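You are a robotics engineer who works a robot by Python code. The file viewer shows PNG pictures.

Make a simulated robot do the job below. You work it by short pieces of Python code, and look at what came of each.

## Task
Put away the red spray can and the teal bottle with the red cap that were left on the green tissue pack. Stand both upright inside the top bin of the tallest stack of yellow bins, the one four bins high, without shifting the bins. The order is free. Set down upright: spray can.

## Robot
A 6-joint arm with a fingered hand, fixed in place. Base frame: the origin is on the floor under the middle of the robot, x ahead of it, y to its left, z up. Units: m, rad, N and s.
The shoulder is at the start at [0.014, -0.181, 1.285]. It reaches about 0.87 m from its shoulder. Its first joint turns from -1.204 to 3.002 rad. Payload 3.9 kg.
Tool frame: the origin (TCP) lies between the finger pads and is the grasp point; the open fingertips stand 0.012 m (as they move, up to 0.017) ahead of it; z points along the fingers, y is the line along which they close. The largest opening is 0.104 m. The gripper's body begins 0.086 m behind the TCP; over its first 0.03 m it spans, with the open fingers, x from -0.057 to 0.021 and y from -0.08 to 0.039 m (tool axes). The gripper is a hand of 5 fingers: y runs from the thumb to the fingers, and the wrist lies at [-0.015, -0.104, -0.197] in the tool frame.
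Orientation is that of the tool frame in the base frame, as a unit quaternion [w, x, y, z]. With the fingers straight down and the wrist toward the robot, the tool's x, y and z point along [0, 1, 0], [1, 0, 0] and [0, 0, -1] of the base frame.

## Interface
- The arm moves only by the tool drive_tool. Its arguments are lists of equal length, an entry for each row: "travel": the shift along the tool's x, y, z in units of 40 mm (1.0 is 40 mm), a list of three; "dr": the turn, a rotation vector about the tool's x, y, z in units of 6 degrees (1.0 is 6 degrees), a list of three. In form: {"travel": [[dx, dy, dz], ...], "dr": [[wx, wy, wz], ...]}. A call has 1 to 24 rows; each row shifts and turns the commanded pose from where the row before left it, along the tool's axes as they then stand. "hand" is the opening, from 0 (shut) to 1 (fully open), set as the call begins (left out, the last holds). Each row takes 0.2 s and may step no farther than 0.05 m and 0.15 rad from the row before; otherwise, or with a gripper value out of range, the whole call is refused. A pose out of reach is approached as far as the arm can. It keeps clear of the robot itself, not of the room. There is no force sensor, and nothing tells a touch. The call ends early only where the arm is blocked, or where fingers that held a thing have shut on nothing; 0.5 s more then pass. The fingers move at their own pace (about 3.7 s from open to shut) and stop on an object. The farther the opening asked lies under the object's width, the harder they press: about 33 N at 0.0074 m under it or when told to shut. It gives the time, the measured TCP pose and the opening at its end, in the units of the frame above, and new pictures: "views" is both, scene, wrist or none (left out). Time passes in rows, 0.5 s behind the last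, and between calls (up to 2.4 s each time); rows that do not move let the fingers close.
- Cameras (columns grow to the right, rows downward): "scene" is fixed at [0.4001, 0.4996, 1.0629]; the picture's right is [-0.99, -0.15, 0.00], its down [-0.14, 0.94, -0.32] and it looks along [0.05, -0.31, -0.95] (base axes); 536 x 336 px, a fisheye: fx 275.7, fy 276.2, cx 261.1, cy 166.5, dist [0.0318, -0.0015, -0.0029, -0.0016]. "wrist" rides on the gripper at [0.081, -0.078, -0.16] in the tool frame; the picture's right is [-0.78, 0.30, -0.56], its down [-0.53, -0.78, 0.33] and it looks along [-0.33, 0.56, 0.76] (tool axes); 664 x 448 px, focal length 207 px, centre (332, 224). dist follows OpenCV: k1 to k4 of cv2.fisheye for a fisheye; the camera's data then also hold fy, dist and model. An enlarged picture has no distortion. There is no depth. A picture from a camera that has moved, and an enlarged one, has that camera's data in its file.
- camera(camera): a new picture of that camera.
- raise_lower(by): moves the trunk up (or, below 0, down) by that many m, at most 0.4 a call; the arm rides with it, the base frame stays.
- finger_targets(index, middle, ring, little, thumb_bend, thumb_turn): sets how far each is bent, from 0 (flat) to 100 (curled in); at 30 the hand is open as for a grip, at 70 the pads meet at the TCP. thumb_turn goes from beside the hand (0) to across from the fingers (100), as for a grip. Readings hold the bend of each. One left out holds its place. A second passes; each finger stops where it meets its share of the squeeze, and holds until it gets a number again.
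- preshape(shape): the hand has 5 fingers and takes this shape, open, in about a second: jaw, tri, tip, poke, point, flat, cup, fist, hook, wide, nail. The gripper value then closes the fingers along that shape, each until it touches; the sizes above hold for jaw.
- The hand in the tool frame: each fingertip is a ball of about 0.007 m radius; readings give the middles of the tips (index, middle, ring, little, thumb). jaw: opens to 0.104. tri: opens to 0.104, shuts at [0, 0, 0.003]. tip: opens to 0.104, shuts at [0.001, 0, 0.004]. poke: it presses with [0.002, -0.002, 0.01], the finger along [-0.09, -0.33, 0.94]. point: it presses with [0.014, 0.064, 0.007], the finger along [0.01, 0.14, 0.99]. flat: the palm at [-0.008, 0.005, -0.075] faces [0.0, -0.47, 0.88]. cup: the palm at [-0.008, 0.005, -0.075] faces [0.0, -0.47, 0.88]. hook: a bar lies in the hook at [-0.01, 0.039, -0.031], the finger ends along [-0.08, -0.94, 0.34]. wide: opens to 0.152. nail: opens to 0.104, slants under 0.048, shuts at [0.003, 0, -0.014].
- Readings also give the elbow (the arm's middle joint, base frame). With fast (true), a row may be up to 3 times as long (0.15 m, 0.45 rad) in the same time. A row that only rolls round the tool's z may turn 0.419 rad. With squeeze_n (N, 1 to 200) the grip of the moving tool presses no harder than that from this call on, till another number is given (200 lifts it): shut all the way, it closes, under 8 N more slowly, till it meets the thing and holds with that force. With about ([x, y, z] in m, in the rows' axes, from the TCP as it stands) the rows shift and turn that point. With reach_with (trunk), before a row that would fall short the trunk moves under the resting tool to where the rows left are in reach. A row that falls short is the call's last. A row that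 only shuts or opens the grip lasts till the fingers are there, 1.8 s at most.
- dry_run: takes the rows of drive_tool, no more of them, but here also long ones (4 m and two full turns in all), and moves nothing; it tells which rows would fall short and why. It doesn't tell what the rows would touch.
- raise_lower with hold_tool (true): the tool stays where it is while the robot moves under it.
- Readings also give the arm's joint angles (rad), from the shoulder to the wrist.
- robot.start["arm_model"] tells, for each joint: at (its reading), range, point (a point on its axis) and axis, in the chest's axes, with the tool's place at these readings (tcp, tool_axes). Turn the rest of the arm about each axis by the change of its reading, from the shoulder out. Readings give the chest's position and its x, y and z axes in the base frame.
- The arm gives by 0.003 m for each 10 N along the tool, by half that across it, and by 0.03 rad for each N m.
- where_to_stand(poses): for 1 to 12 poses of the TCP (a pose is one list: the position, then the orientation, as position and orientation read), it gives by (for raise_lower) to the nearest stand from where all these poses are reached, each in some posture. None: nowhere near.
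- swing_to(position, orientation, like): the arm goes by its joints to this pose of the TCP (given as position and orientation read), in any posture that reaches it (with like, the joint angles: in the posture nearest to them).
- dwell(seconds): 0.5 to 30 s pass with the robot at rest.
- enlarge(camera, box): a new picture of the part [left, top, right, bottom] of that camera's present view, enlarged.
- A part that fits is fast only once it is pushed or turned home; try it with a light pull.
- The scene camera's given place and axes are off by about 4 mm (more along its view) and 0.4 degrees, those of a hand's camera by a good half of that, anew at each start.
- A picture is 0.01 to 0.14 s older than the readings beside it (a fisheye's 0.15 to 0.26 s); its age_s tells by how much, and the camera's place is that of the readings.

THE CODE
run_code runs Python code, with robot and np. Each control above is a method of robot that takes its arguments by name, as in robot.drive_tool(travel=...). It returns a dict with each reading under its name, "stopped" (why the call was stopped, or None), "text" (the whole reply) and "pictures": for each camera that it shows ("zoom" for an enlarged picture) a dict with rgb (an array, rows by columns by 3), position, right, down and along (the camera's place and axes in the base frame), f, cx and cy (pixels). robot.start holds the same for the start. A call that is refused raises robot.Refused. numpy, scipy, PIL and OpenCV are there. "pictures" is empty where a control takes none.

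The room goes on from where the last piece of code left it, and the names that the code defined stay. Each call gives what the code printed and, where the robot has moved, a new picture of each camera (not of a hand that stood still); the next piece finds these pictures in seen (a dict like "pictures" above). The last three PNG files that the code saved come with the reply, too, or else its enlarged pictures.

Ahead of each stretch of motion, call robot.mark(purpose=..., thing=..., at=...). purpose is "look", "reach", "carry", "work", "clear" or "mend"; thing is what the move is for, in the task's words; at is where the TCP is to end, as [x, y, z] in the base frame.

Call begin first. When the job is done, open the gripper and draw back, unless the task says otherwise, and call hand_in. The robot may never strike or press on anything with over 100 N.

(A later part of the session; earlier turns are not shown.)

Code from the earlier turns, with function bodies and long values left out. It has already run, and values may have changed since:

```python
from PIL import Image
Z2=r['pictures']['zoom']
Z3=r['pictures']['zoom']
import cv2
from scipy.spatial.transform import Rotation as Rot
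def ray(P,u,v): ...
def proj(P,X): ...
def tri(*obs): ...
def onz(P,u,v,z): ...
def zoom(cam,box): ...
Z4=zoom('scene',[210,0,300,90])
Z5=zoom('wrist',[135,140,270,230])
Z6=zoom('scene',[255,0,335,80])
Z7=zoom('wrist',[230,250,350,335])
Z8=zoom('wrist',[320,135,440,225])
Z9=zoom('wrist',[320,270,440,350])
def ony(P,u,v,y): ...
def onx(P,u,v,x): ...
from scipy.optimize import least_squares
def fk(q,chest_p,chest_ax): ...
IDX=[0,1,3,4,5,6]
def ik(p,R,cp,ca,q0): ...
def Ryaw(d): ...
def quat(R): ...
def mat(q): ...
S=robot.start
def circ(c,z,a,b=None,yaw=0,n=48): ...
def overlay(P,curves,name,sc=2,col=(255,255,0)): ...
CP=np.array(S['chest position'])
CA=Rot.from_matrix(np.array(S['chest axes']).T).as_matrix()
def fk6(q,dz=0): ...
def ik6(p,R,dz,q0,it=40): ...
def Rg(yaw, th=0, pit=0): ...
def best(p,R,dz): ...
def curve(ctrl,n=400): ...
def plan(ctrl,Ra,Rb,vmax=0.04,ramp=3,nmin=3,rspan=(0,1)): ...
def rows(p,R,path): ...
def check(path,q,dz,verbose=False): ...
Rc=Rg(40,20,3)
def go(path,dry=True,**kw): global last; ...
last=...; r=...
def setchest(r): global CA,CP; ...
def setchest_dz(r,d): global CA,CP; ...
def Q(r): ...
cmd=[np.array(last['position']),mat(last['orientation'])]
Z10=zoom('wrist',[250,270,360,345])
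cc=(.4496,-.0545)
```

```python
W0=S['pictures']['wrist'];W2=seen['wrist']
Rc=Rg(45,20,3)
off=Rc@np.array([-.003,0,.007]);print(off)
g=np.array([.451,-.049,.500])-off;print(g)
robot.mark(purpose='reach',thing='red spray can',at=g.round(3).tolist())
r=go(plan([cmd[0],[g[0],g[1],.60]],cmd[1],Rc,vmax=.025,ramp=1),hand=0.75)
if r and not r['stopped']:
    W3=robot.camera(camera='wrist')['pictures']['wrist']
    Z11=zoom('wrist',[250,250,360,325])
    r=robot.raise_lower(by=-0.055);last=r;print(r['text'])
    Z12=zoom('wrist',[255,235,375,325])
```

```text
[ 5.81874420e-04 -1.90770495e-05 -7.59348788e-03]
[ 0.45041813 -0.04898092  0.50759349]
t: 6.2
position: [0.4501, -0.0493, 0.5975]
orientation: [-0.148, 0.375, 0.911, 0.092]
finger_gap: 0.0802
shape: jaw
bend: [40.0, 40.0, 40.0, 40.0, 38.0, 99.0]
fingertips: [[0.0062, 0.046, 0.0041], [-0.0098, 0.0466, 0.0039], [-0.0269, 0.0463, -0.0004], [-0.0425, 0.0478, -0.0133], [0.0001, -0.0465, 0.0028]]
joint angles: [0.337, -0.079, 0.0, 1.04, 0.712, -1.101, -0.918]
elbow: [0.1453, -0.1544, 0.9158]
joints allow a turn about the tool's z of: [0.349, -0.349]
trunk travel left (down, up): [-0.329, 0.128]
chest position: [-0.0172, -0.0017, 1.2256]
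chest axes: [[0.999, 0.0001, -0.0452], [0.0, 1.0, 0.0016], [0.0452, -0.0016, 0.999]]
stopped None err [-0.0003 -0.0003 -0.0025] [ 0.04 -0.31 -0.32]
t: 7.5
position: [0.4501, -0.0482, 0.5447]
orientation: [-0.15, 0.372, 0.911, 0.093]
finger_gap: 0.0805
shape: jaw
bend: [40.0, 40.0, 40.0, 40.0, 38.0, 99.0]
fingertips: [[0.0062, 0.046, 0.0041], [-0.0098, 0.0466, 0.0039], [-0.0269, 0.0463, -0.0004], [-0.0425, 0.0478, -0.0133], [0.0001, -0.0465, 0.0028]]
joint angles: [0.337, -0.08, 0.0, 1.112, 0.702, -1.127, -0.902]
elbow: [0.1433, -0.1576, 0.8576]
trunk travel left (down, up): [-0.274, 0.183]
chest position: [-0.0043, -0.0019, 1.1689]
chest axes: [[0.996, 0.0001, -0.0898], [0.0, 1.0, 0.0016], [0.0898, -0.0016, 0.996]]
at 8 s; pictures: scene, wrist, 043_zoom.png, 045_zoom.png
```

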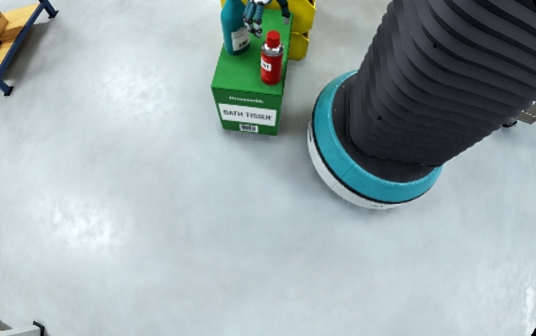

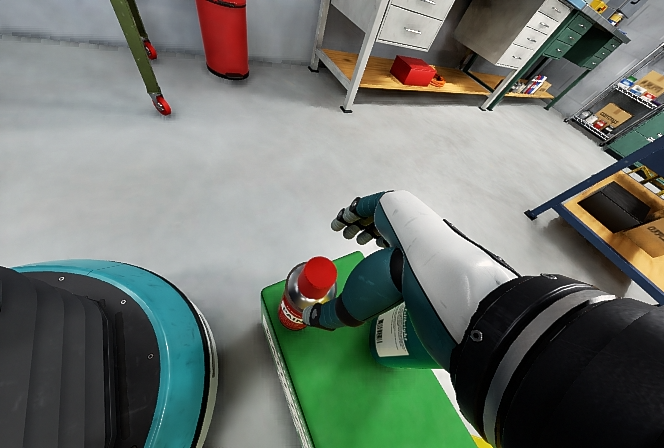

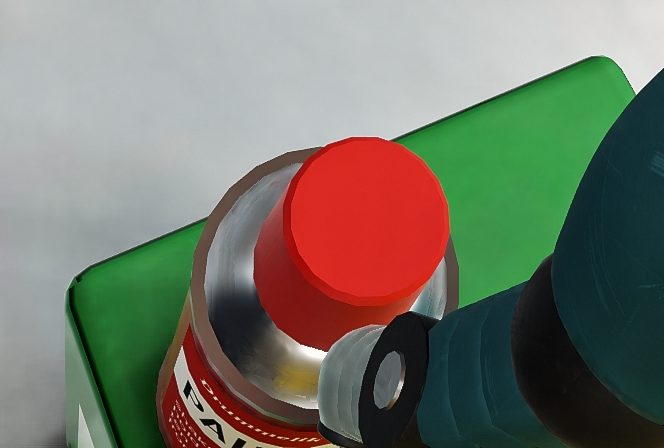

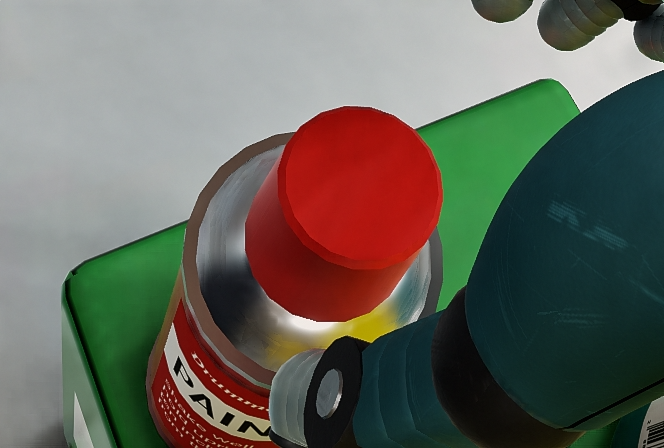

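```python
cmd=[np.array(last['position']),mat(last['orientation'])];setchest(last)
o10=(Z10,311,144);o11=(Z11,367,217);o12=(Z12,362,183)
print(tri(o10,o11,o12),tri(o10,o11,o12,(Z4,365,232)))
for o in(o10,o11,o12):print(onz(*o,.52))
def tips(r): return np.array(r['position'])+np.array(r['fingertips'])@mat(r['orientation']).T
def ball(P,c,rad=.007):
    d=c-P['position'];d/=np.linalg.norm(d);a=np.cross(d,[0.3,0.5,0.1]);a/=np.linalg.norm(a);b=np.cross(d,a);t=np.linspace(0,2*np.pi,30)[:,None]
    return c+rad*(np.cos(t)*a+np.sin(t)*b)
Z13=zoom('scene',[230,0,310,80]);Z14=zoom('wrist',[260,195,410,340])
cc=(.4505,-.0485)
for P,n in((Z13,'a.png'),(Z14,'b.png')):
    overlay(P,[ball(P,c) for c in tips(last)]+[circ(cc,.521,.017),circ(cc,.485,.0185),circ(cc,.467,.032),circ(cc,.322,.032)],n)
print(tips(last))
```

```text
(array([ 0.4526, -0.0457,  0.5105]), [0.0007, 0.0007, 0.0001]) (array([ 0.4492, -0.0482,  0.5229]), [0.0008, 0.001, 0.0012, 0.0013])
[ 0.4507 -0.0476  0.52  ]
[ 0.4491 -0.0472  0.52  ]
[ 0.4491 -0.0478  0.52  ]
[[ 0.47753795 -0.01055003  0.54564254]
 [ 0.48885133 -0.02058663  0.54038194]
 [ 0.50111242 -0.0331266   0.53853673]
 [ 0.51538363 -0.04583915  0.54537367]
 [ 0.41662815 -0.08016608  0.53941749]]
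at 8 s; pictures: a.png, b.png
```

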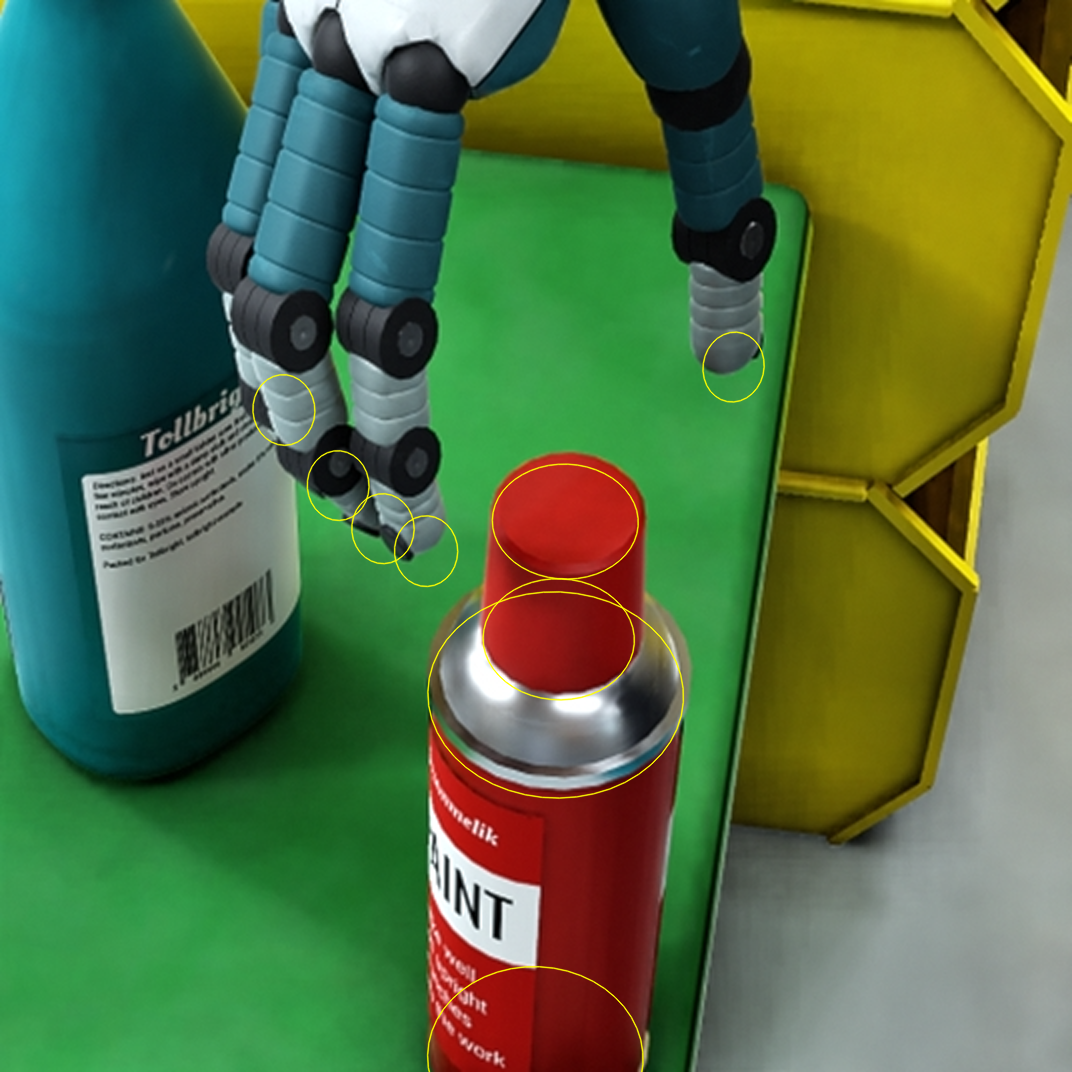

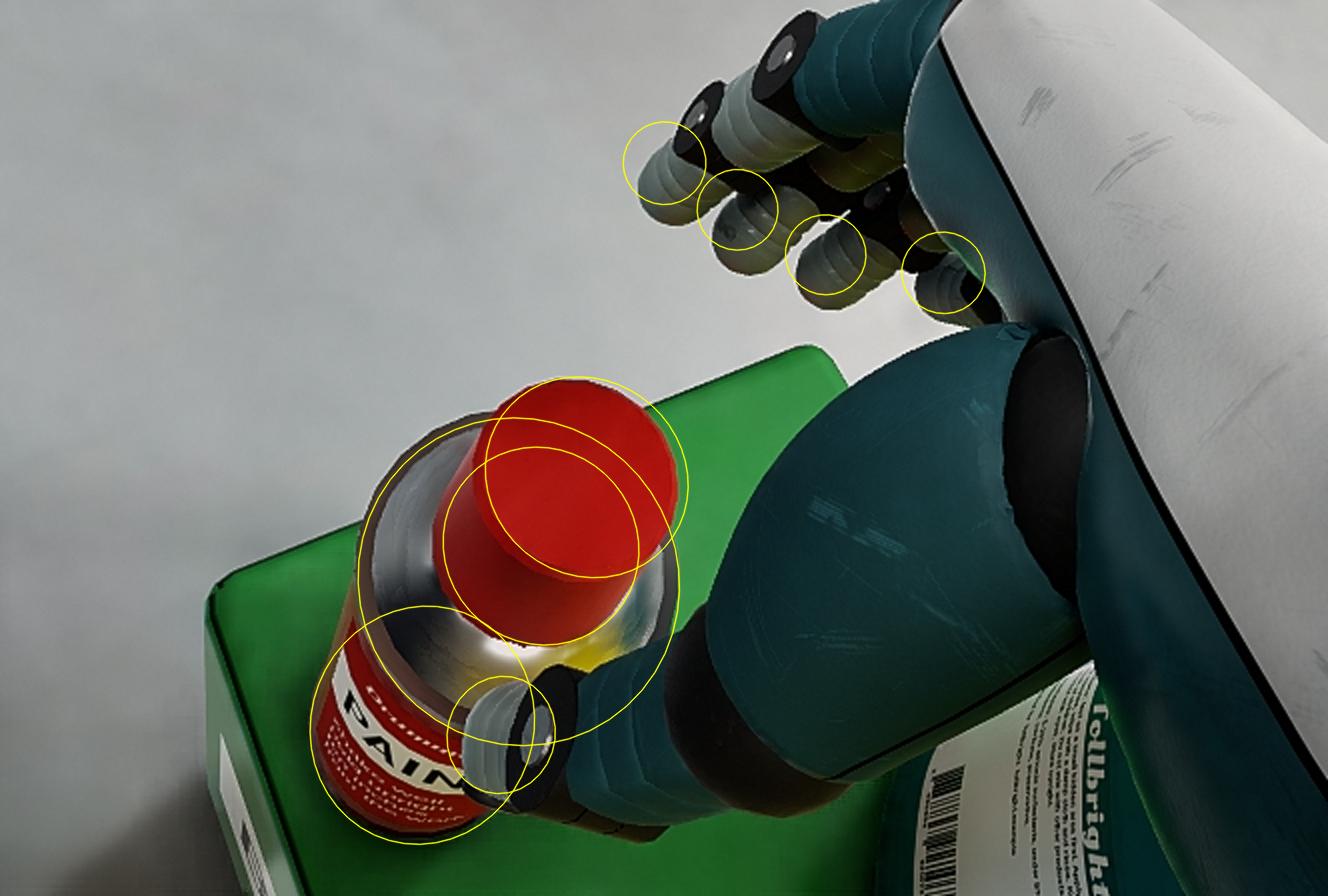

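```python
g=np.array([.449,-.0462,.503])
robot.mark(purpose='reach',thing='red spray can',at=g.tolist())
r=go(plan([cmd[0],g],cmd[1],Rc,vmax=.015,ramp=1),hand=0.58)
def hold(n): return [(cmd[0].copy(),cmd[1].copy())]*n
if r and not r['stopped']:
    r=go(hold(2),dry=False,hand=0.0,squeeze_n=28)
    Z15=zoom('scene',[230,10,310,90]);Z16=zoom('wrist',[260,195,410,340])
```

```text
t: 8.8
position: [0.449, -0.0481, 0.5019]
orientation: [-0.149, 0.374, 0.911, 0.089]
finger_gap: 0.0598
shape: jaw
bend: [47.0, 47.0, 47.0, 47.0, 47.0, 100.0]
fingertips: [[0.0066, 0.0366, 0.0042], [-0.0116, 0.0362, 0.0045], [-0.0272, 0.038, -0.0008], [-0.0418, 0.0393, -0.0126], [0.0001, -0.038, 0.0023]]
joint angles: [0.436, -0.072, 0.0, 0.822, 0.778, -0.984, -1.047]
elbow: [0.1753, -0.158, 0.8703]
joints allow a turn about the tool's z of: [0.349, -0.175]
trunk travel left (down, up): [-0.274, 0.183]
chest position: [-0.0039, -0.002, 1.1689]
chest axes: [[0.9959, 0.0001, -0.0901], [0.0, 1.0, 0.0017], [0.0901, -0.0017, 0.9959]]
stopped None err [ 0.     -0.0019 -0.0011] [-0.22 -0.08 -0.16]
t: 10.8
position: [0.4488, -0.048, 0.5018]
orientation: [-0.148, 0.374, 0.911, 0.089]
finger_gap: 0.0277
shape: jaw
bend: [57.0, 59.0, 64.0, 64.0, 57.0, 100.0]
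fingertips: [[0.0058, 0.0231, 0.0043], [-0.0123, 0.0214, 0.0045], [-0.0267, 0.0165, 0.0001], [-0.0433, 0.0169, -0.0115], [-0.0003, -0.0239, 0.0033]]
joint angles: [0.435, -0.072, 0.0, 0.824, 0.778, -0.984, -1.049]
elbow: [0.1753, -0.158, 0.8703]
joints allow a turn about the tool's z of: [0.349, -0.175]
trunk travel left (down, up): [-0.274, 0.183]
chest position: [-0.004, -0.002, 1.1689]
chest axes: [[0.9959, 0.0001, -0.0901], [0.0, 1.0, 0.0017], [0.0901, -0.0016, 0.9959]]
stopped None err [-0.0002 -0.0018 -0.0012] [-0.26 -0.19 -0.17]
at 11 s; pictures: scene, wrist, 052_zoom.png, 053_zoom.png
```

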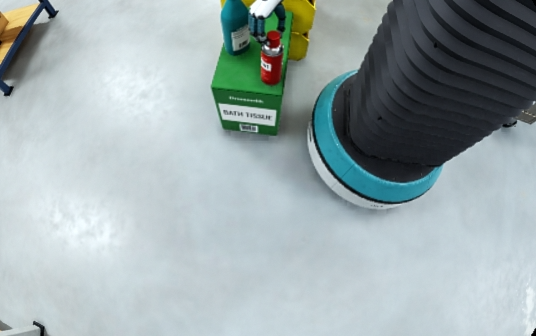

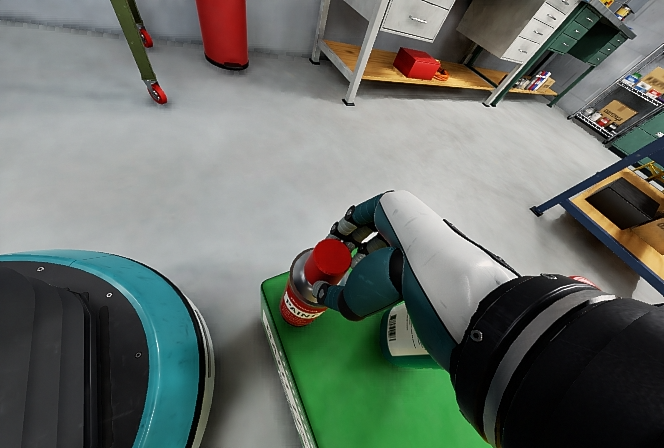

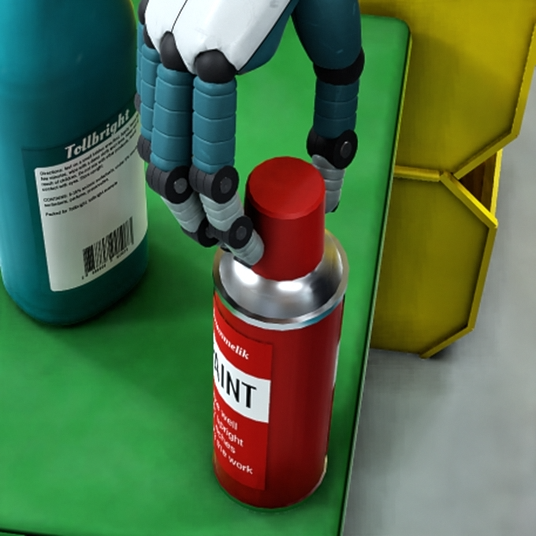

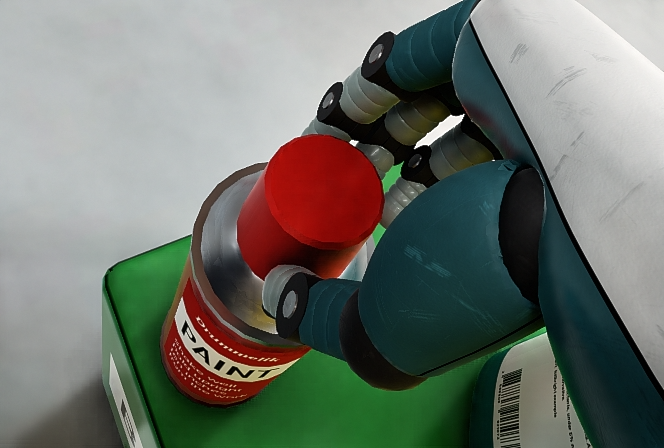

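```python
setchest(last);Gc=last
Rp=Rg(18,20,3);Rm=Rg(47,20,3)
pa=np.array([.453,-.058,.56])
p1=plan([cmd[0],cmd[0]+[0,0,.03],pa],cmd[1],Rm,vmax=.02,ramp=1)
p2=plan([pa,[.47,-.10,.76],[.50,-.27,.985],[.465,-.515,.975]],Rm,Rp,vmax=.04,rspan=(.2,.95))
p3=plan([[.465,-.515,.975],[.465,-.515,.75]],Rp,Rp)
print(check(p1+p2+p3,Q(last),0,True)[1])
t=robot.dry_run(**rows(*cmd,p1+p2[::2]+p2[-1:]+p3[2::3]))['text'];print(t)
if t.startswith('every'):
    robot.mark(purpose='carry',thing='red spray can',at=[.465,-.515,.755])
    r=go(p1)
    Z17=zoom('scene',[230,0,310,90]);Z18=zoom('wrist',[260,195,410,340])
```

```text
[ 0.449 -0.046  0.509] [ 0.41 -0.07  0.89  0.77 -1.02 -1.02] 0.0 0.061 -1.0 [ 0.17 -0.16  0.86]
[ 0.45  -0.048  0.525] [ 0.38 -0.07  0.99  0.74 -1.08 -0.98] 0.0 0.073 -1.0 [ 0.16 -0.16  0.86]
[ 0.451 -0.051  0.54 ] [ 0.35 -0.07  1.07  0.73 -1.13 -0.94] 0.0 0.081 -1.0 [ 0.15 -0.16  0.86]
[ 0.452 -0.056  0.554] [ 0.34 -0.06  1.15  0.72 -1.18 -0.91] 0.0 0.088 -1.0 [ 0.15 -0.16  0.85]
[ 0.453 -0.058  0.56 ] [ 0.34 -0.06  1.17  0.72 -1.2  -0.9 ] 0.0001 0.09 -1.0 [ 0.15 -0.16  0.85]
[ 0.454 -0.06   0.567] [ 0.33 -0.06  1.21  0.71 -1.22 -0.88] 0.0001 0.093 -1.0 [ 0.14 -0.16  0.85]
[ 0.455 -0.063  0.585] [ 0.31 -0.05  1.28  0.7  -1.27 -0.84] 0.0 0.1 -1.0 [ 0.14 -0.16  0.85]
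[ 0.458 -0.07   0.613] [ 0.3  -0.04  1.39  0.7  -1.35 -0.78] 0.0 0.109 -1.0 [ 0.13 -0.17  0.85]
[ 0.461 -0.081  0.651] [ 0.29 -0.02  1.52  0.71 -1.45 -0.7 ] 0.0 0.116 -1.0 [ 0.13 -0.17  0.85]
[ 0.465 -0.092  0.688] [ 0.3   0.02  1.63  0.73 -1.53 -0.62] 0.0 0.119 -1.0 [ 0.14 -0.18  0.85]
[ 0.468 -0.106  0.725] [ 0.31  0.06  1.74  0.76 -1.59 -0.52] 0.0 0.116 -1.0 [ 0.14 -0.2   0.85]
[ 0.472 -0.121  0.762] [ 0.33  0.11  1.83  0.81 -1.64 -0.41] 0.0 0.11 -1.0 [ 0.14 -0.22  0.85]
[ 0.476 -0.138  0.797] [ 0.35  0.18  1.9   0.86 -1.67 -0.3 ] 0.0 0.103 -1.0 [ 0.15 -0.24  0.86]
[ 0.48  -0.157  0.831] [ 0.39  0.27  1.95  0.94 -1.69 -0.19] 0.0 0.097 -1.0 [ 0.16 -0.27  0.87]
[ 0.484 -0.179  0.864] [ 0.42  0.37  1.99  1.03 -1.69 -0.09] 0.0 0.091 -1.0 [ 0.17 -0.3   0.89]
[ 0.488 -0.204  0.894] [ 0.46  0.49  2.    1.13 -1.67 -0.01] 0.0 0.086 -1.0 [ 0.17 -0.34  0.91]
[ 0.489 -0.235  0.919] [ 0.48  0.63  2.    1.24 -1.61  0.05] 0.0 0.079 -1.0 [ 0.17 -0.38  0.93]
[ 0.489 -0.269  0.939] [ 0.48  0.78  1.97  1.35 -1.54  0.07] 0.0 0.071 -1.0 [ 0.15 -0.41  0.96]
[ 0.488 -0.306  0.953] [ 0.47  0.93  1.93  1.46 -1.46  0.06] 0.0 0.062 -1.0 [ 0.14 -0.44  0.99]
[ 0.485 -0.344  0.963] [ 0.45  1.06  1.87  1.57 -1.38  0.02] 0.0 0.053 -1.0 [ 0.12 -0.47  1.03]
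[ 0.481 -0.383  0.97 ] [ 0.42  1.18  1.79  1.67 -1.32 -0.04] 0.0001 0.045 -1.0 [ 0.11 -0.48  1.06]
[ 0.477 -0.422  0.974] [ 0.39  1.27  1.7   1.76 -1.27 -0.12] 0.0001 0.038 -1.0 [ 0.09 -0.49  1.08]
[ 0.472 -0.461  0.976] [ 0.38  1.32  1.6   1.83 -1.27 -0.2 ] 0.0001 0.034 -1.0 [ 0.09 -0.5   1.1 ]
[ 0.469 -0.49   0.976] [ 0.41  1.32  1.5   1.84 -1.31 -0.26] 0.0 0.033 -1.0 [ 0.09 -0.5   1.1 ]
[ 0.466 -0.508  0.975] [ 0.45  1.3   1.43  1.82 -1.37 -0.31] 0.0 0.035 -1.0 [ 0.1  -0.5   1.09]
[ 0.465 -0.515  0.975] [ 0.48  1.29  1.4   1.81 -1.39 -0.33] 0.0 0.036 -1.0 [ 0.1  -0.5   1.09]
[ 0.465 -0.515  0.968] [ 0.46  1.28  1.39  1.81 -1.38 -0.34] 0.0001 0.036 -1.0 [ 0.1  -0.5   1.09]
[ 0.465 -0.515  0.95 ] [ 0.43  1.27  1.39  1.81 -1.35 -0.37] 0.0 0.037 -1.0 [ 0.1  -0.5   1.08]
[ 0.465 -0.515  0.921] [ 0.39  1.24  1.37  1.8  -1.31 -0.41] 0.0 0.04 -1.0 [ 0.1  -0.49  1.07]
[ 0.465 -0.515  0.882] [ 0.36  1.18  1.33  1.76 -1.29 -0.47] 0.0001 0.045 -1.0 [ 0.1  -0.48  1.05]
[ 0.465 -0.515  0.843] [ 0.36  1.1   1.27  1.7  -1.27 -0.53] 0.0 0.049 -1.0 [ 0.11 -0.47  1.03]
[ 0.465 -0.515  0.804] [ 0.38  1.02  1.19  1.65 -1.27 -0.61] 0.0 0.052 -1.0 [ 0.11 -0.46  1.01]
[ 0.465 -0.515  0.775] [ 0.4   0.97  1.11  1.6  -1.27 -0.67] 0.0 0.051 -1.0 [ 0.12 -0.45  1.  ]
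[ 0.465 -0.515  0.757] [ 0.43  0.93  1.05  1.58 -1.27 -0.72] 0.0 0.049 -1.0 [ 0.13 -0.44  0.99]
[ 0.465 -0.515  0.75 ] [ 0.44  0.91  1.03  1.56 -1.27 -0.74] 0.0 0.048 -1.0 [ 0.13 -0.44  0.99]
n 35 err 0.0001 sv 0.033 marg 0.32 dq 0.15
every row is in reach
fingertips at the last pose, as now bent (base frame): [[0.484, -0.5, 0.751], [0.488, -0.517, 0.745], [0.488, -0.533, 0.743], [0.495, -0.551, 0.749], [0.442, -0.521, 0.748]]
t: 12.2
position: [0.4525, -0.0579, 0.559]
orientation: [-0.15, 0.356, 0.918, 0.085]
finger_gap: 0.0243
shape: jaw
bend: [57.0, 59.0, 64.0, 64.0, 57.0, 100.0]
fingertips: [[0.0069, 0.0229, 0.0046], [-0.0109, 0.0211, 0.0031], [-0.0276, 0.0153, -0.0006], [-0.0433, 0.0169, -0.0115], [-0.001, -0.0226, 0.0029]]
joint angles: [0.342, -0.063, 0.0, 1.162, 0.7, -1.199, -0.897]
elbow: [0.1455, -0.1607, 0.8559]
joints allow a turn about the tool's z of: [0.0, -0.524]
trunk travel left (down, up): [-0.274, 0.183]
chest position: [-0.0047, -0.0022, 1.1692]
chest axes: [[0.9959, 0.0002, -0.0904], [0.0, 1.0, 0.0018], [0.0904, -0.0018, 0.9959]]
stopped None err [-0.0005  0.0001 -0.001 ] [-0.35 -0.12  0.1 ]
at 12 s; pictures: scene, wrist, 058_zoom.png, 059_zoom.png
```

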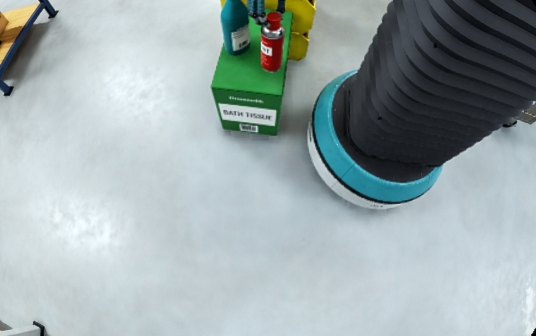

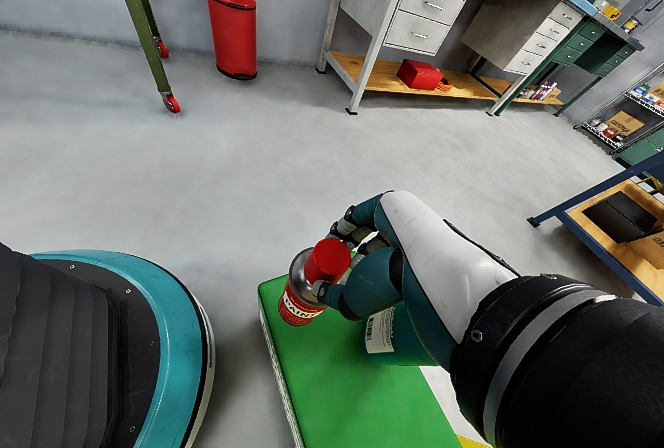

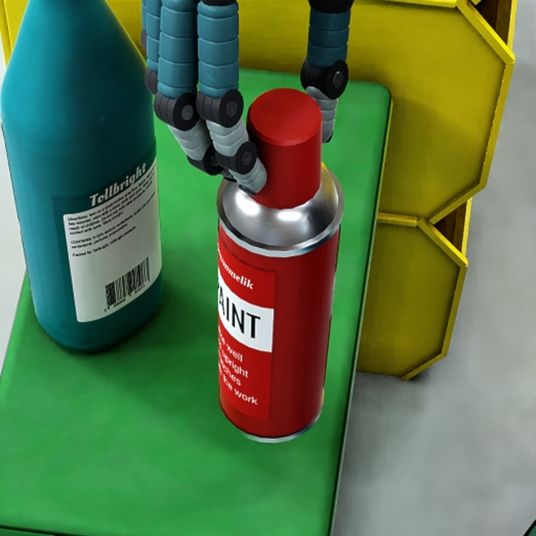

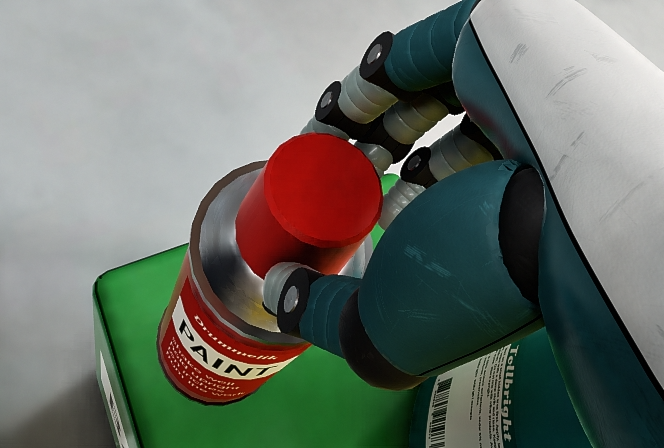

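```python
p2=plan([pa,[.47,-.10,.77],[.505,-.26,1.01],[.47,-.512,.995]],Rm,Rp,vmax=.04,rspan=(.2,.95))
print(check(p2,Q(last),0)[1])
r=go(p2)
Z19=zoom('wrist',[260,195,410,340]);Z20=zoom('wrist',[150,170,480,448])
```

```text
n 22 err 0.0001 sv 0.036 marg 0.28 dq 0.14
t: 16.9
position: [0.4709, -0.5112, 0.9972]
orientation: [-0.126, 0.574, 0.8, 0.121]
finger_gap: 0.0035
shape: jaw
bend: [67.0, 68.0, 70.0, 70.0, 69.0, 100.0]
fingertips: [[0.0063, 0.011, 0.0045], [-0.0112, 0.0097, 0.0043], [-0.0273, 0.0073, 0.0011], [-0.0433, 0.0081, -0.0124], [-0.0009, -0.0093, 0.0038]]
joint angles: [0.571, 1.25, 0.0, 1.429, 1.742, -1.464, -0.26]
elbow: [0.1069, -0.4924, 1.0873]
joints allow a turn about the tool's z of: [1.222, -0.524]
trunk travel left (down, up): [-0.274, 0.183]
chest position: [-0.0052, -0.0051, 1.1696]
chest axes: [[0.9959, 0.0004, -0.0899], [0.0, 1.0, 0.0045], [0.0899, -0.0045, 0.9959]]
stopped in row 22: the held thing left the tool; the commanded pose is now the measured one
stopped stopped in row 22: the held thing left the tool; the commanded pose is now the measured one err [0.0009 0.0008 0.0022] [-0.12  0.16  0.18]
at 17 s; pictures: scene, wrist, 063_zoom.png, 064_zoom.png
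```

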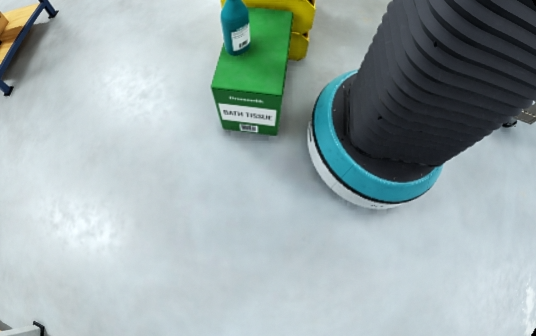

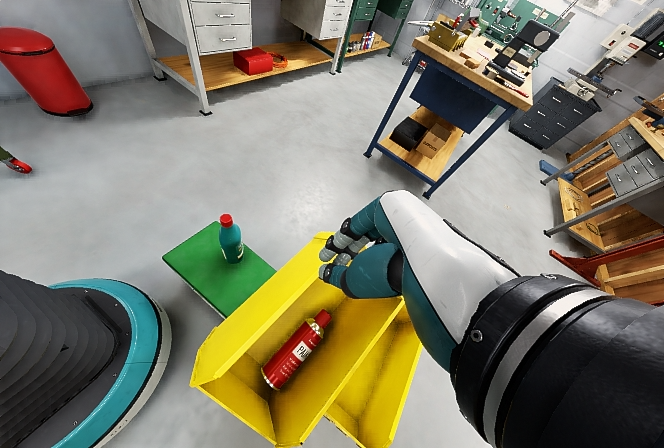

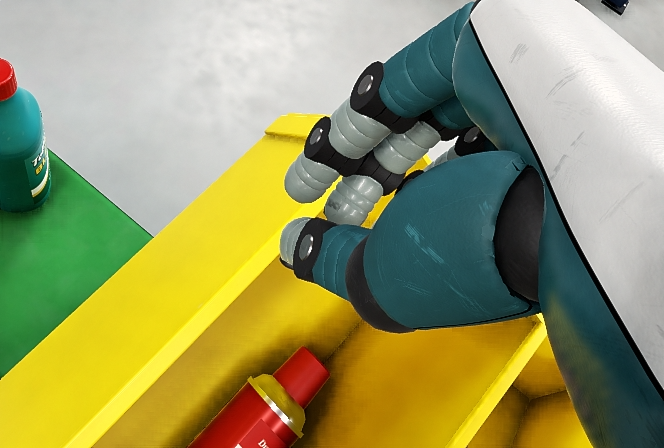

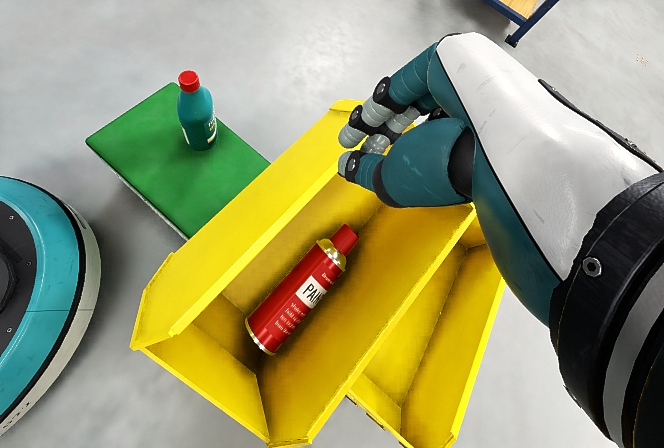

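```python
cmd=[np.array(last['position']),mat(last['orientation'])];setchest(last)
W4=seen['wrist']
Z21=zoom('wrist',[180,310,300,400]);Z22=zoom('wrist',[240,300,360,400]);Z23=zoom('wrist',[240,360,400,448])
print(Z21['position'])
for i,(p,R) in enumerate(p2):print(i+1,p.round(3))
```

```text
[ 0.3821 -0.5182  1.1682]
1 [ 0.454 -0.059  0.567]
2 [ 0.455 -0.063  0.584]
3 [ 0.457 -0.069  0.612]
4 [ 0.461 -0.079  0.649]
5 [ 0.464 -0.089  0.686]
6 [ 0.468 -0.101  0.722]
7 [ 0.471 -0.114  0.758]
8 [ 0.475 -0.128  0.794]
9 [ 0.479 -0.144  0.828]
10 [ 0.484 -0.162  0.862]
11 [ 0.488 -0.183  0.894]
12 [ 0.492 -0.208  0.923]
13 [ 0.493 -0.238  0.947]
14 [ 0.493 -0.272  0.965]
15 [ 0.492 -0.308  0.978]
16 [ 0.489 -0.345  0.987]
17 [ 0.486 -0.383  0.993]
18 [ 0.482 -0.421  0.996]
19 [ 0.477 -0.459  0.997]
20 [ 0.473 -0.487  0.996]
21 [ 0.471 -0.505  0.995]
22 [ 0.47  -0.512  0.995]
at 17 s; pictures: 066_zoom.png, 067_zoom.png, 068_zoom.png
```

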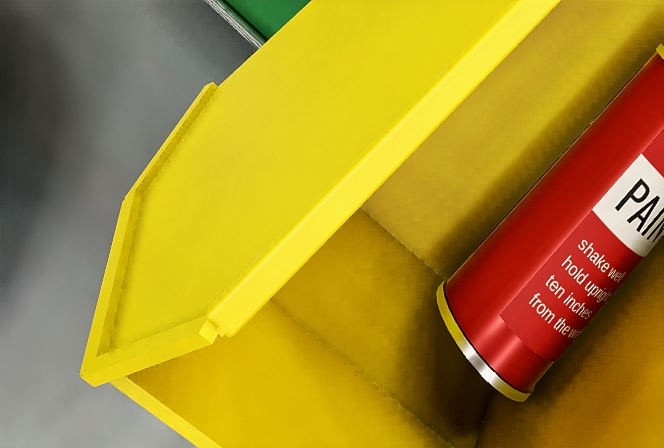

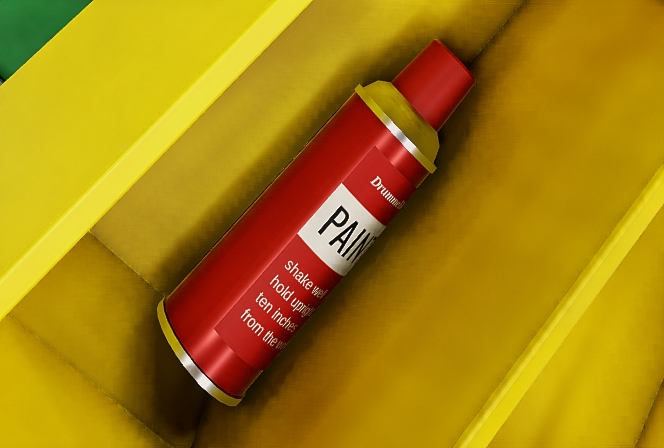

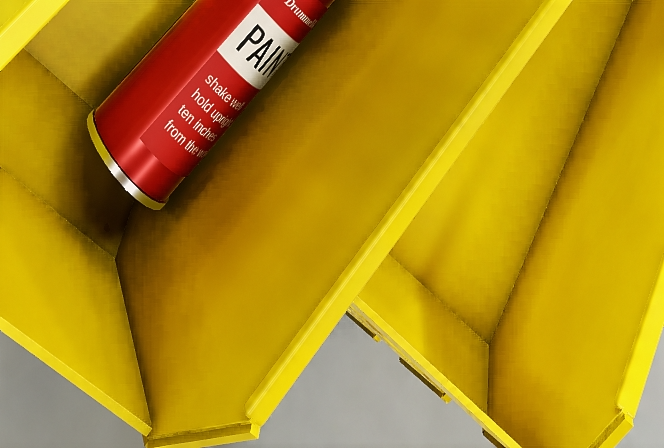

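```python
print('near lip',tri((Z7,488,197),(Z21,80,375)))
print('near top',tri((Z7,598,38),(Z21,207,320)))
print('far lip',tri((Z9,452,330),(Z23,151,428)))
print('back near',tri((Z8,311,54),(Z19,284,114)))
for z in(.755,.765):
    print(z,'near outer',onz(Z21,207,320,z),onz(Z21,520,0,z),'near inner',onz(Z21,232,335,z),onz(Z21,560,0,z),'far inner',onz(Z23,247,412,z),onz(Z23,550,0,z),'far outer',onz(Z23,262,424,z),onz(Z23,572,0,z))
for z in(.57,.58,.59):
    print(z,'floor corner',onz(Z23,133,207,z),onz(Z22,91,232,z),onz(Z22,527,0,z),'can ends',onz(Z22,158,305,z+.033),onz(Z22,238,404,z+.033),onz(Z22,356,87,z+.033),onz(Z22,437,170,z+.033),onz(Z22,436,39,z+.033),onz(Z22,474,78,z+.033))
def binlines(zf=.578,zt=.76,y0=-.42,y1=-.622,x0=.325,x1=.70):
    L=[]
    prof=[(x1,zt),(x0+.045,zt),(x0,zt-.043),(x0,zf+.035),(x0+.035,zf),(x1,zf),(x1,zt)]
    for y in(y0,y1): L.append(np.array([[x,y,z] for x,z in prof]))
    for x,z in prof[2:]: L.append(np.array([[x,y0,z],[x,y1,z]]))
    return L
overlay(Z20,binlines(),'a.png',col=(0,0,255));overlay(Z3,binlines(),'b.png',col=(0,0,255))
Z24=zoom('scene',[255,0,335,80])
Image.fromarray(np.hstack([Z6['rgb'],Z24['rgb']])).save('c.png')
```

```text
near lip (array([ 0.3118, -0.4356,  0.6924]), [0.0226, 0.0226])
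near top (array([ 0.3563, -0.4471,  0.733 ]), [0.0372, 0.0372])
far lip (array([ 0.323 , -0.6095,  0.7235]), [0.0007, 0.0007])
back near (array([ 0.6614, -0.4196,  0.7579]), [0.0267, 0.0267])
0.755 near outer [ 0.3328 -0.4758  0.755 ] [ 0.4546 -0.4854  0.755 ] near inner [ 0.3343 -0.4844  0.755 ] [ 0.4635 -0.4967  0.755 ] far inner [ 0.3465 -0.6284  0.755 ] [ 0.5241 -0.6605  0.755 ] far outer [ 0.347  -0.6348  0.755 ] [ 0.5307 -0.6695  0.755 ]
0.765 near outer [ 0.334  -0.4768  0.765 ] [ 0.4529 -0.4862  0.765 ] near inner [ 0.3354 -0.4852  0.765 ] [ 0.4616 -0.4973  0.765 ] far inner [ 0.3474 -0.6258  0.765 ] [ 0.5207 -0.6571  0.765 ] far outer [ 0.3478 -0.6319  0.765 ] [ 0.5271 -0.6658  0.765 ]
0.57 floor corner [ 0.3582 -0.5752  0.57  ] [ 0.3763 -0.4775  0.57  ] [ 0.6238 -0.5996  0.57  ] can ends [ 0.3737 -0.5269  0.603 ] [ 0.3672 -0.5842  0.603 ] [ 0.5069 -0.5419  0.603 ] [ 0.5018 -0.6041  0.603 ] [ 0.5561 -0.5631  0.603 ] [ 0.553  -0.5938  0.603 ]
0.58 floor corner [ 0.3586 -0.5743  0.58  ] [ 0.3764 -0.4781  0.58  ] [ 0.6198 -0.5982  0.58  ] can ends [ 0.3739 -0.5268  0.613 ] [ 0.3674 -0.5831  0.613 ] [ 0.5047 -0.5415  0.613 ] [ 0.4997 -0.6025  0.613 ] [ 0.553  -0.5623  0.613 ] [ 0.55   -0.5925  0.613 ]
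0.59 floor corner [ 0.359  -0.5733  0.59  ] [ 0.3765 -0.4788  0.59  ] [ 0.6157 -0.5969  0.59  ] can ends [ 0.374  -0.5266  0.623 ] [ 0.3677 -0.5819  0.623 ] [ 0.5025 -0.5411  0.623 ] [ 0.4976 -0.601   0.623 ] [ 0.5499 -0.5615  0.623 ] [ 0.547  -0.5912  0.623 ]
at 17 s; pictures: a.png, b.png, c.png
```

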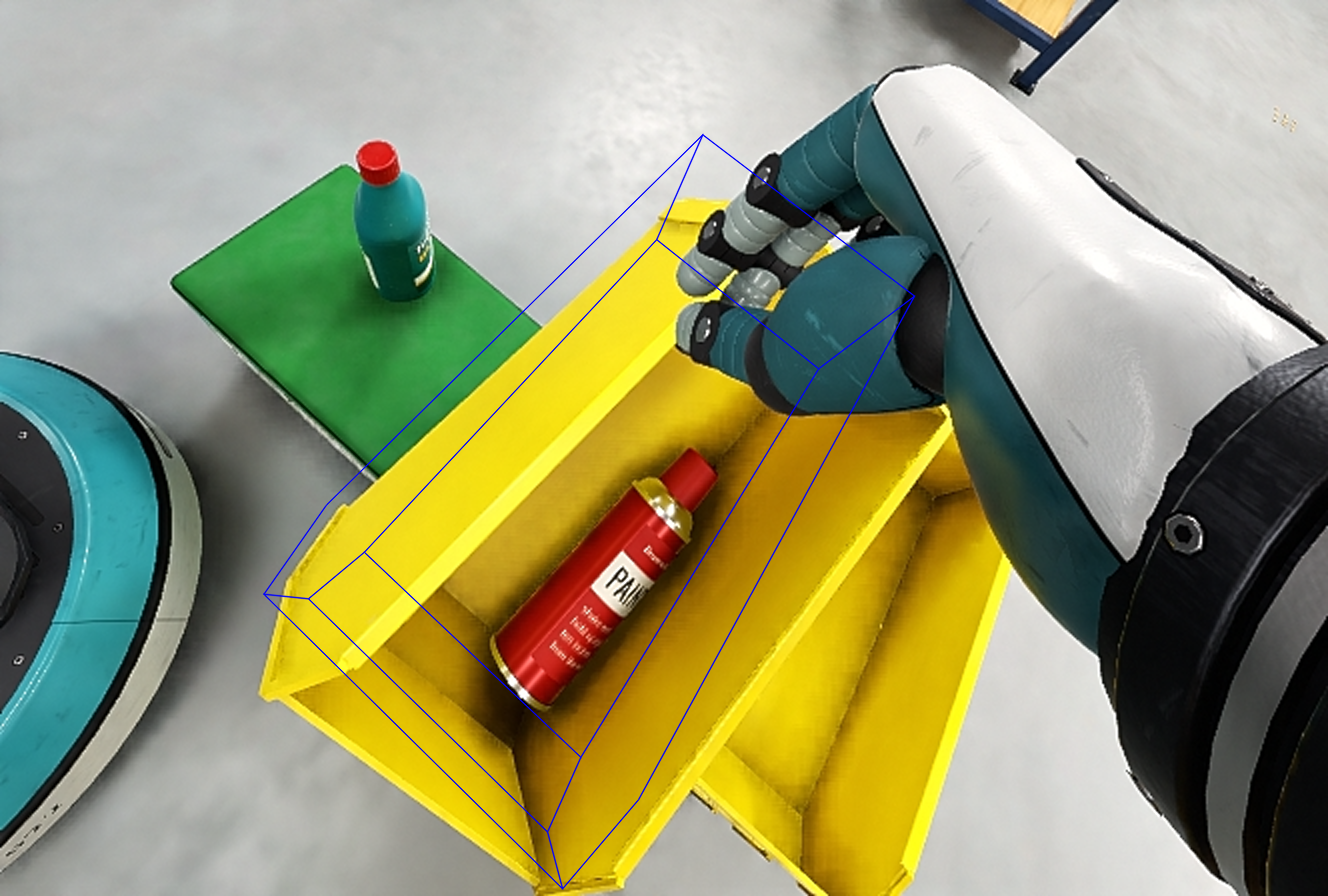

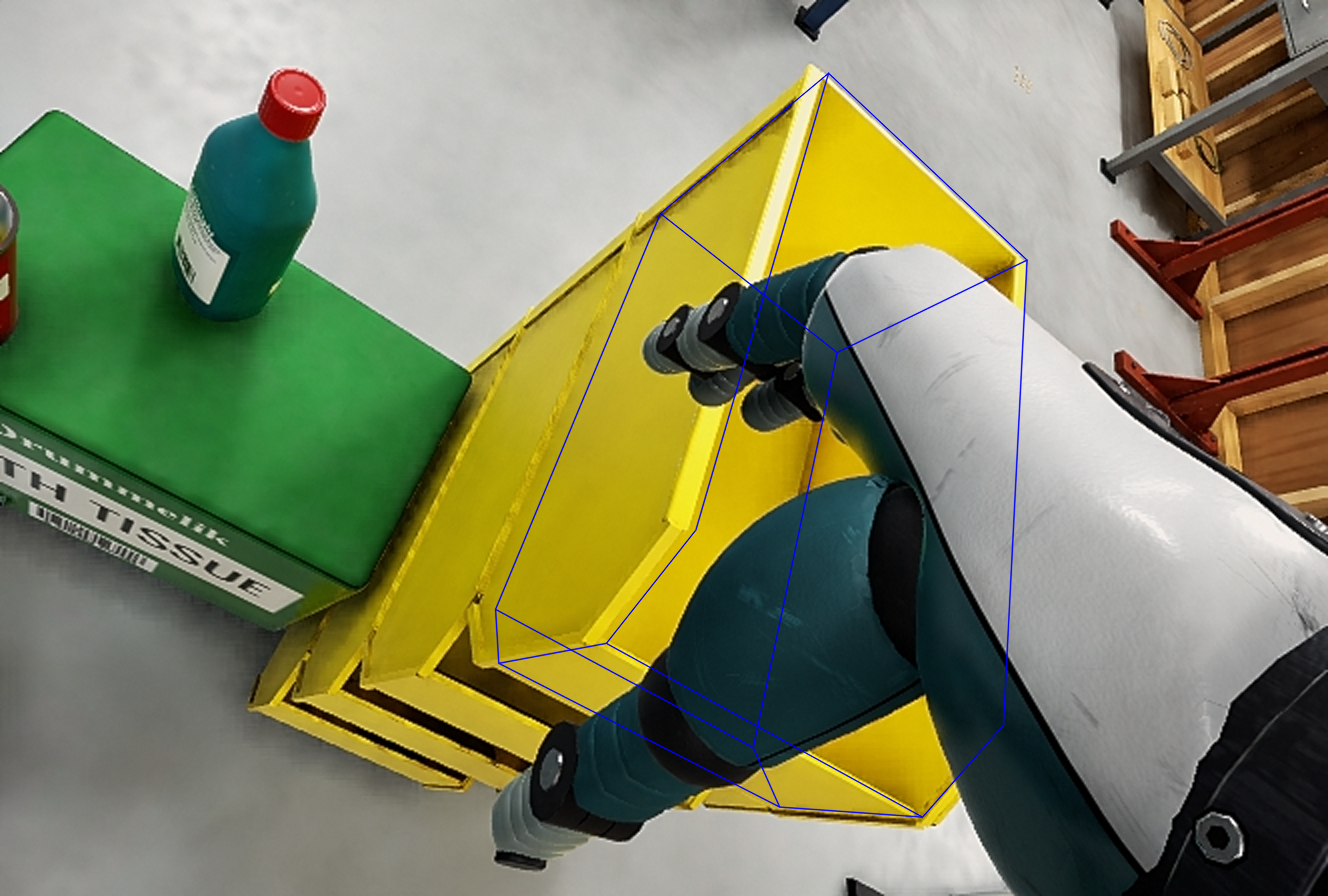

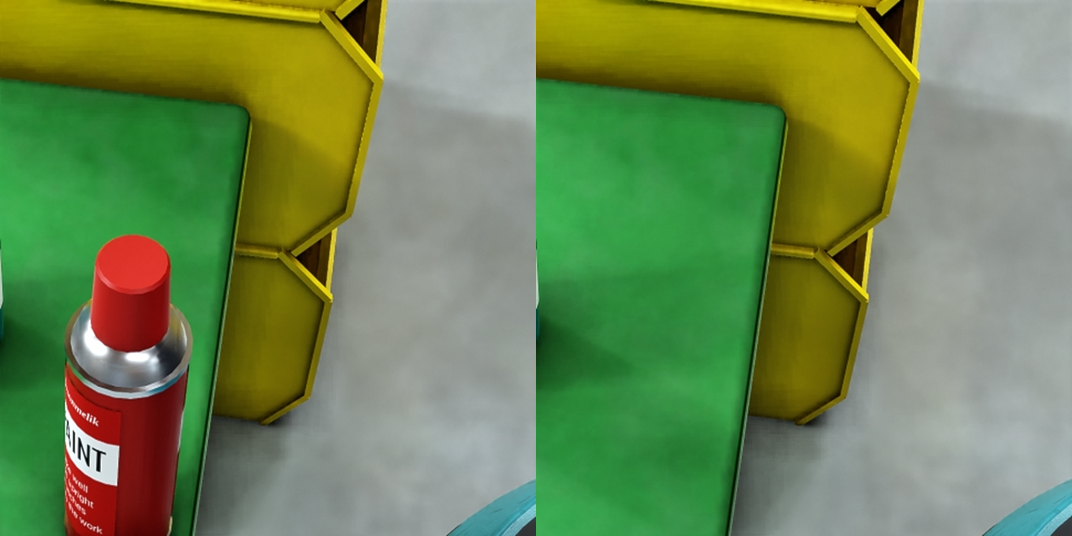

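```python
r=robot.camera(camera='wrist');print(r['text']);W5=r['pictures']['wrist']
print(np.abs(cv2.GaussianBlur(W5['rgb'],(5,5),0).astype(int)-cv2.GaussianBlur(W4['rgb'],(5,5),0)).mean())
Z25=zoom('wrist',[295,215,375,285]);Z26=zoom('wrist',[360,280,450,360]);Z27=zoom('wrist',[250,390,360,448])
```

```text
taken
2.2140784118617325
at 17 s; pictures: 071_zoom.png, 072_zoom.png, 073_zoom.png
```

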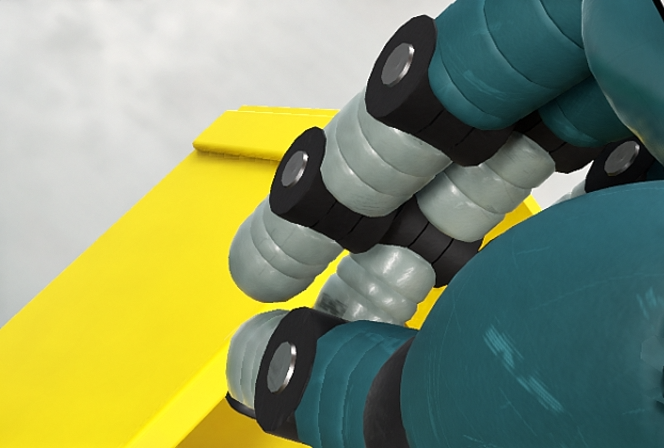

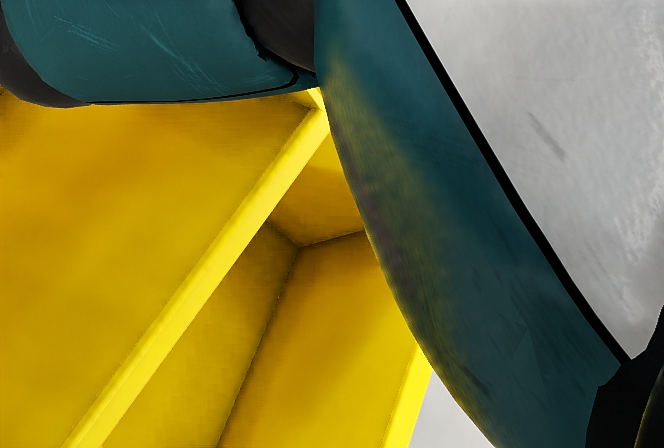

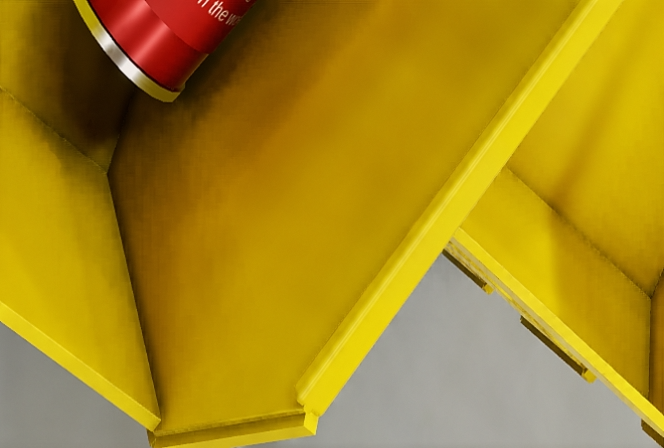

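```python
cor=[((.321,-.41,.714),Z21,80,375),((.370,-.41,.753),Z21,207,320),((.321,-.41,.606),Z21,124,198),((.357,-.41,.566),Z21,211,83),((.703,-.41,.565),Z25,226,110),((.326,-.622,.714),Z27,160,418),((.370,-.622,.753),Z27,298,400),((.326,-.622,.608),Z27,107,175),((.698,-.622,.753),Z26,315,108)]
B0=np.array([.512,-.521,.565])
def T(x,X): return Rot.from_rotvec(x[:3]).apply(np.array(X)-B0)+B0+x[3:6]
def res(x): return np.concatenate([(proj(P,T(x,X))[0]-[u,v])/P['f']*500 for X,P,u,v in cor])
s=least_squares(res,[.3,0,0,0,0,0]);xb=s.x
print(np.degrees(xb[:3]),xb[3:],s.fun.round(1))
print(Rot.from_rotvec(xb[:3]).as_euler('xyz',degrees=True))
for X in [(.357,-.41,.565),(.703,-.41,.565),(.357,-.632,.565),(.703,-.632,.565),(.37,-.41,.753),(.703,-.41,.753),(.37,-.632,.753),(.703,-.632,.753)]:print(X,T(xb,X).round(3))
overlay(Z20,[T(xb,l) for l in binlines(zf=.572,zt=.755)],'a.png',col=(0,0,255))
overlay(Z20,[l-[0,0,.19] for l in binlines(zf=.572,zt=.755)]+[l-[0,0.235,.19] for l in binlines(zf=.572,zt=.755)],'b.png',col=(255,0,0))
print('bottle',tri((Z5,565,63),(Z20,189,77)),'pack',tri((Z2,131,202),(Z20,85,141)),tri((Z2,280,70),(Z20,172,82)))
```

```text
[ 27.8259736  -15.70393919  -2.23873789] [ 0.00936786  0.02154796 -0.00256631] [ 0.4 -0.4 -1.5 -2.1  0.8  0.9 -2.1  3.   1.3 -3.2  0.9  1.8  1.2 -1.6
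  0.3 -1.5 -1.2  3.6]
[ 28.77370818 -14.52412091  -6.04296816]
(0.357, -0.41, 0.565) [ 0.369 -0.385  0.575]
(0.703, -0.41, 0.565) [ 0.702 -0.421  0.662]
(0.357, -0.632, 0.565) [ 0.375 -0.582  0.472]
(0.703, -0.632, 0.565) [ 0.708 -0.617  0.559]
(0.37, -0.41, 0.753) [ 0.331 -0.472  0.738]
(0.703, -0.41, 0.753) [ 0.652 -0.506  0.822]
(0.37, -0.632, 0.753) [ 0.337 -0.669  0.635]
(0.703, -0.632, 0.753) [ 0.658 -0.703  0.718]
bottle (array([ 0.5849, -0.1676,  0.5786]), [0.0001, 0.0001]) pack (array([0.4076, 0.0073, 0.309 ]), [0.0009, 0.0009]) (array([0.6361, 0.0066, 0.3136]), [0.0003, 0.0003])
at 17 s; pictures: a.png, b.png
```

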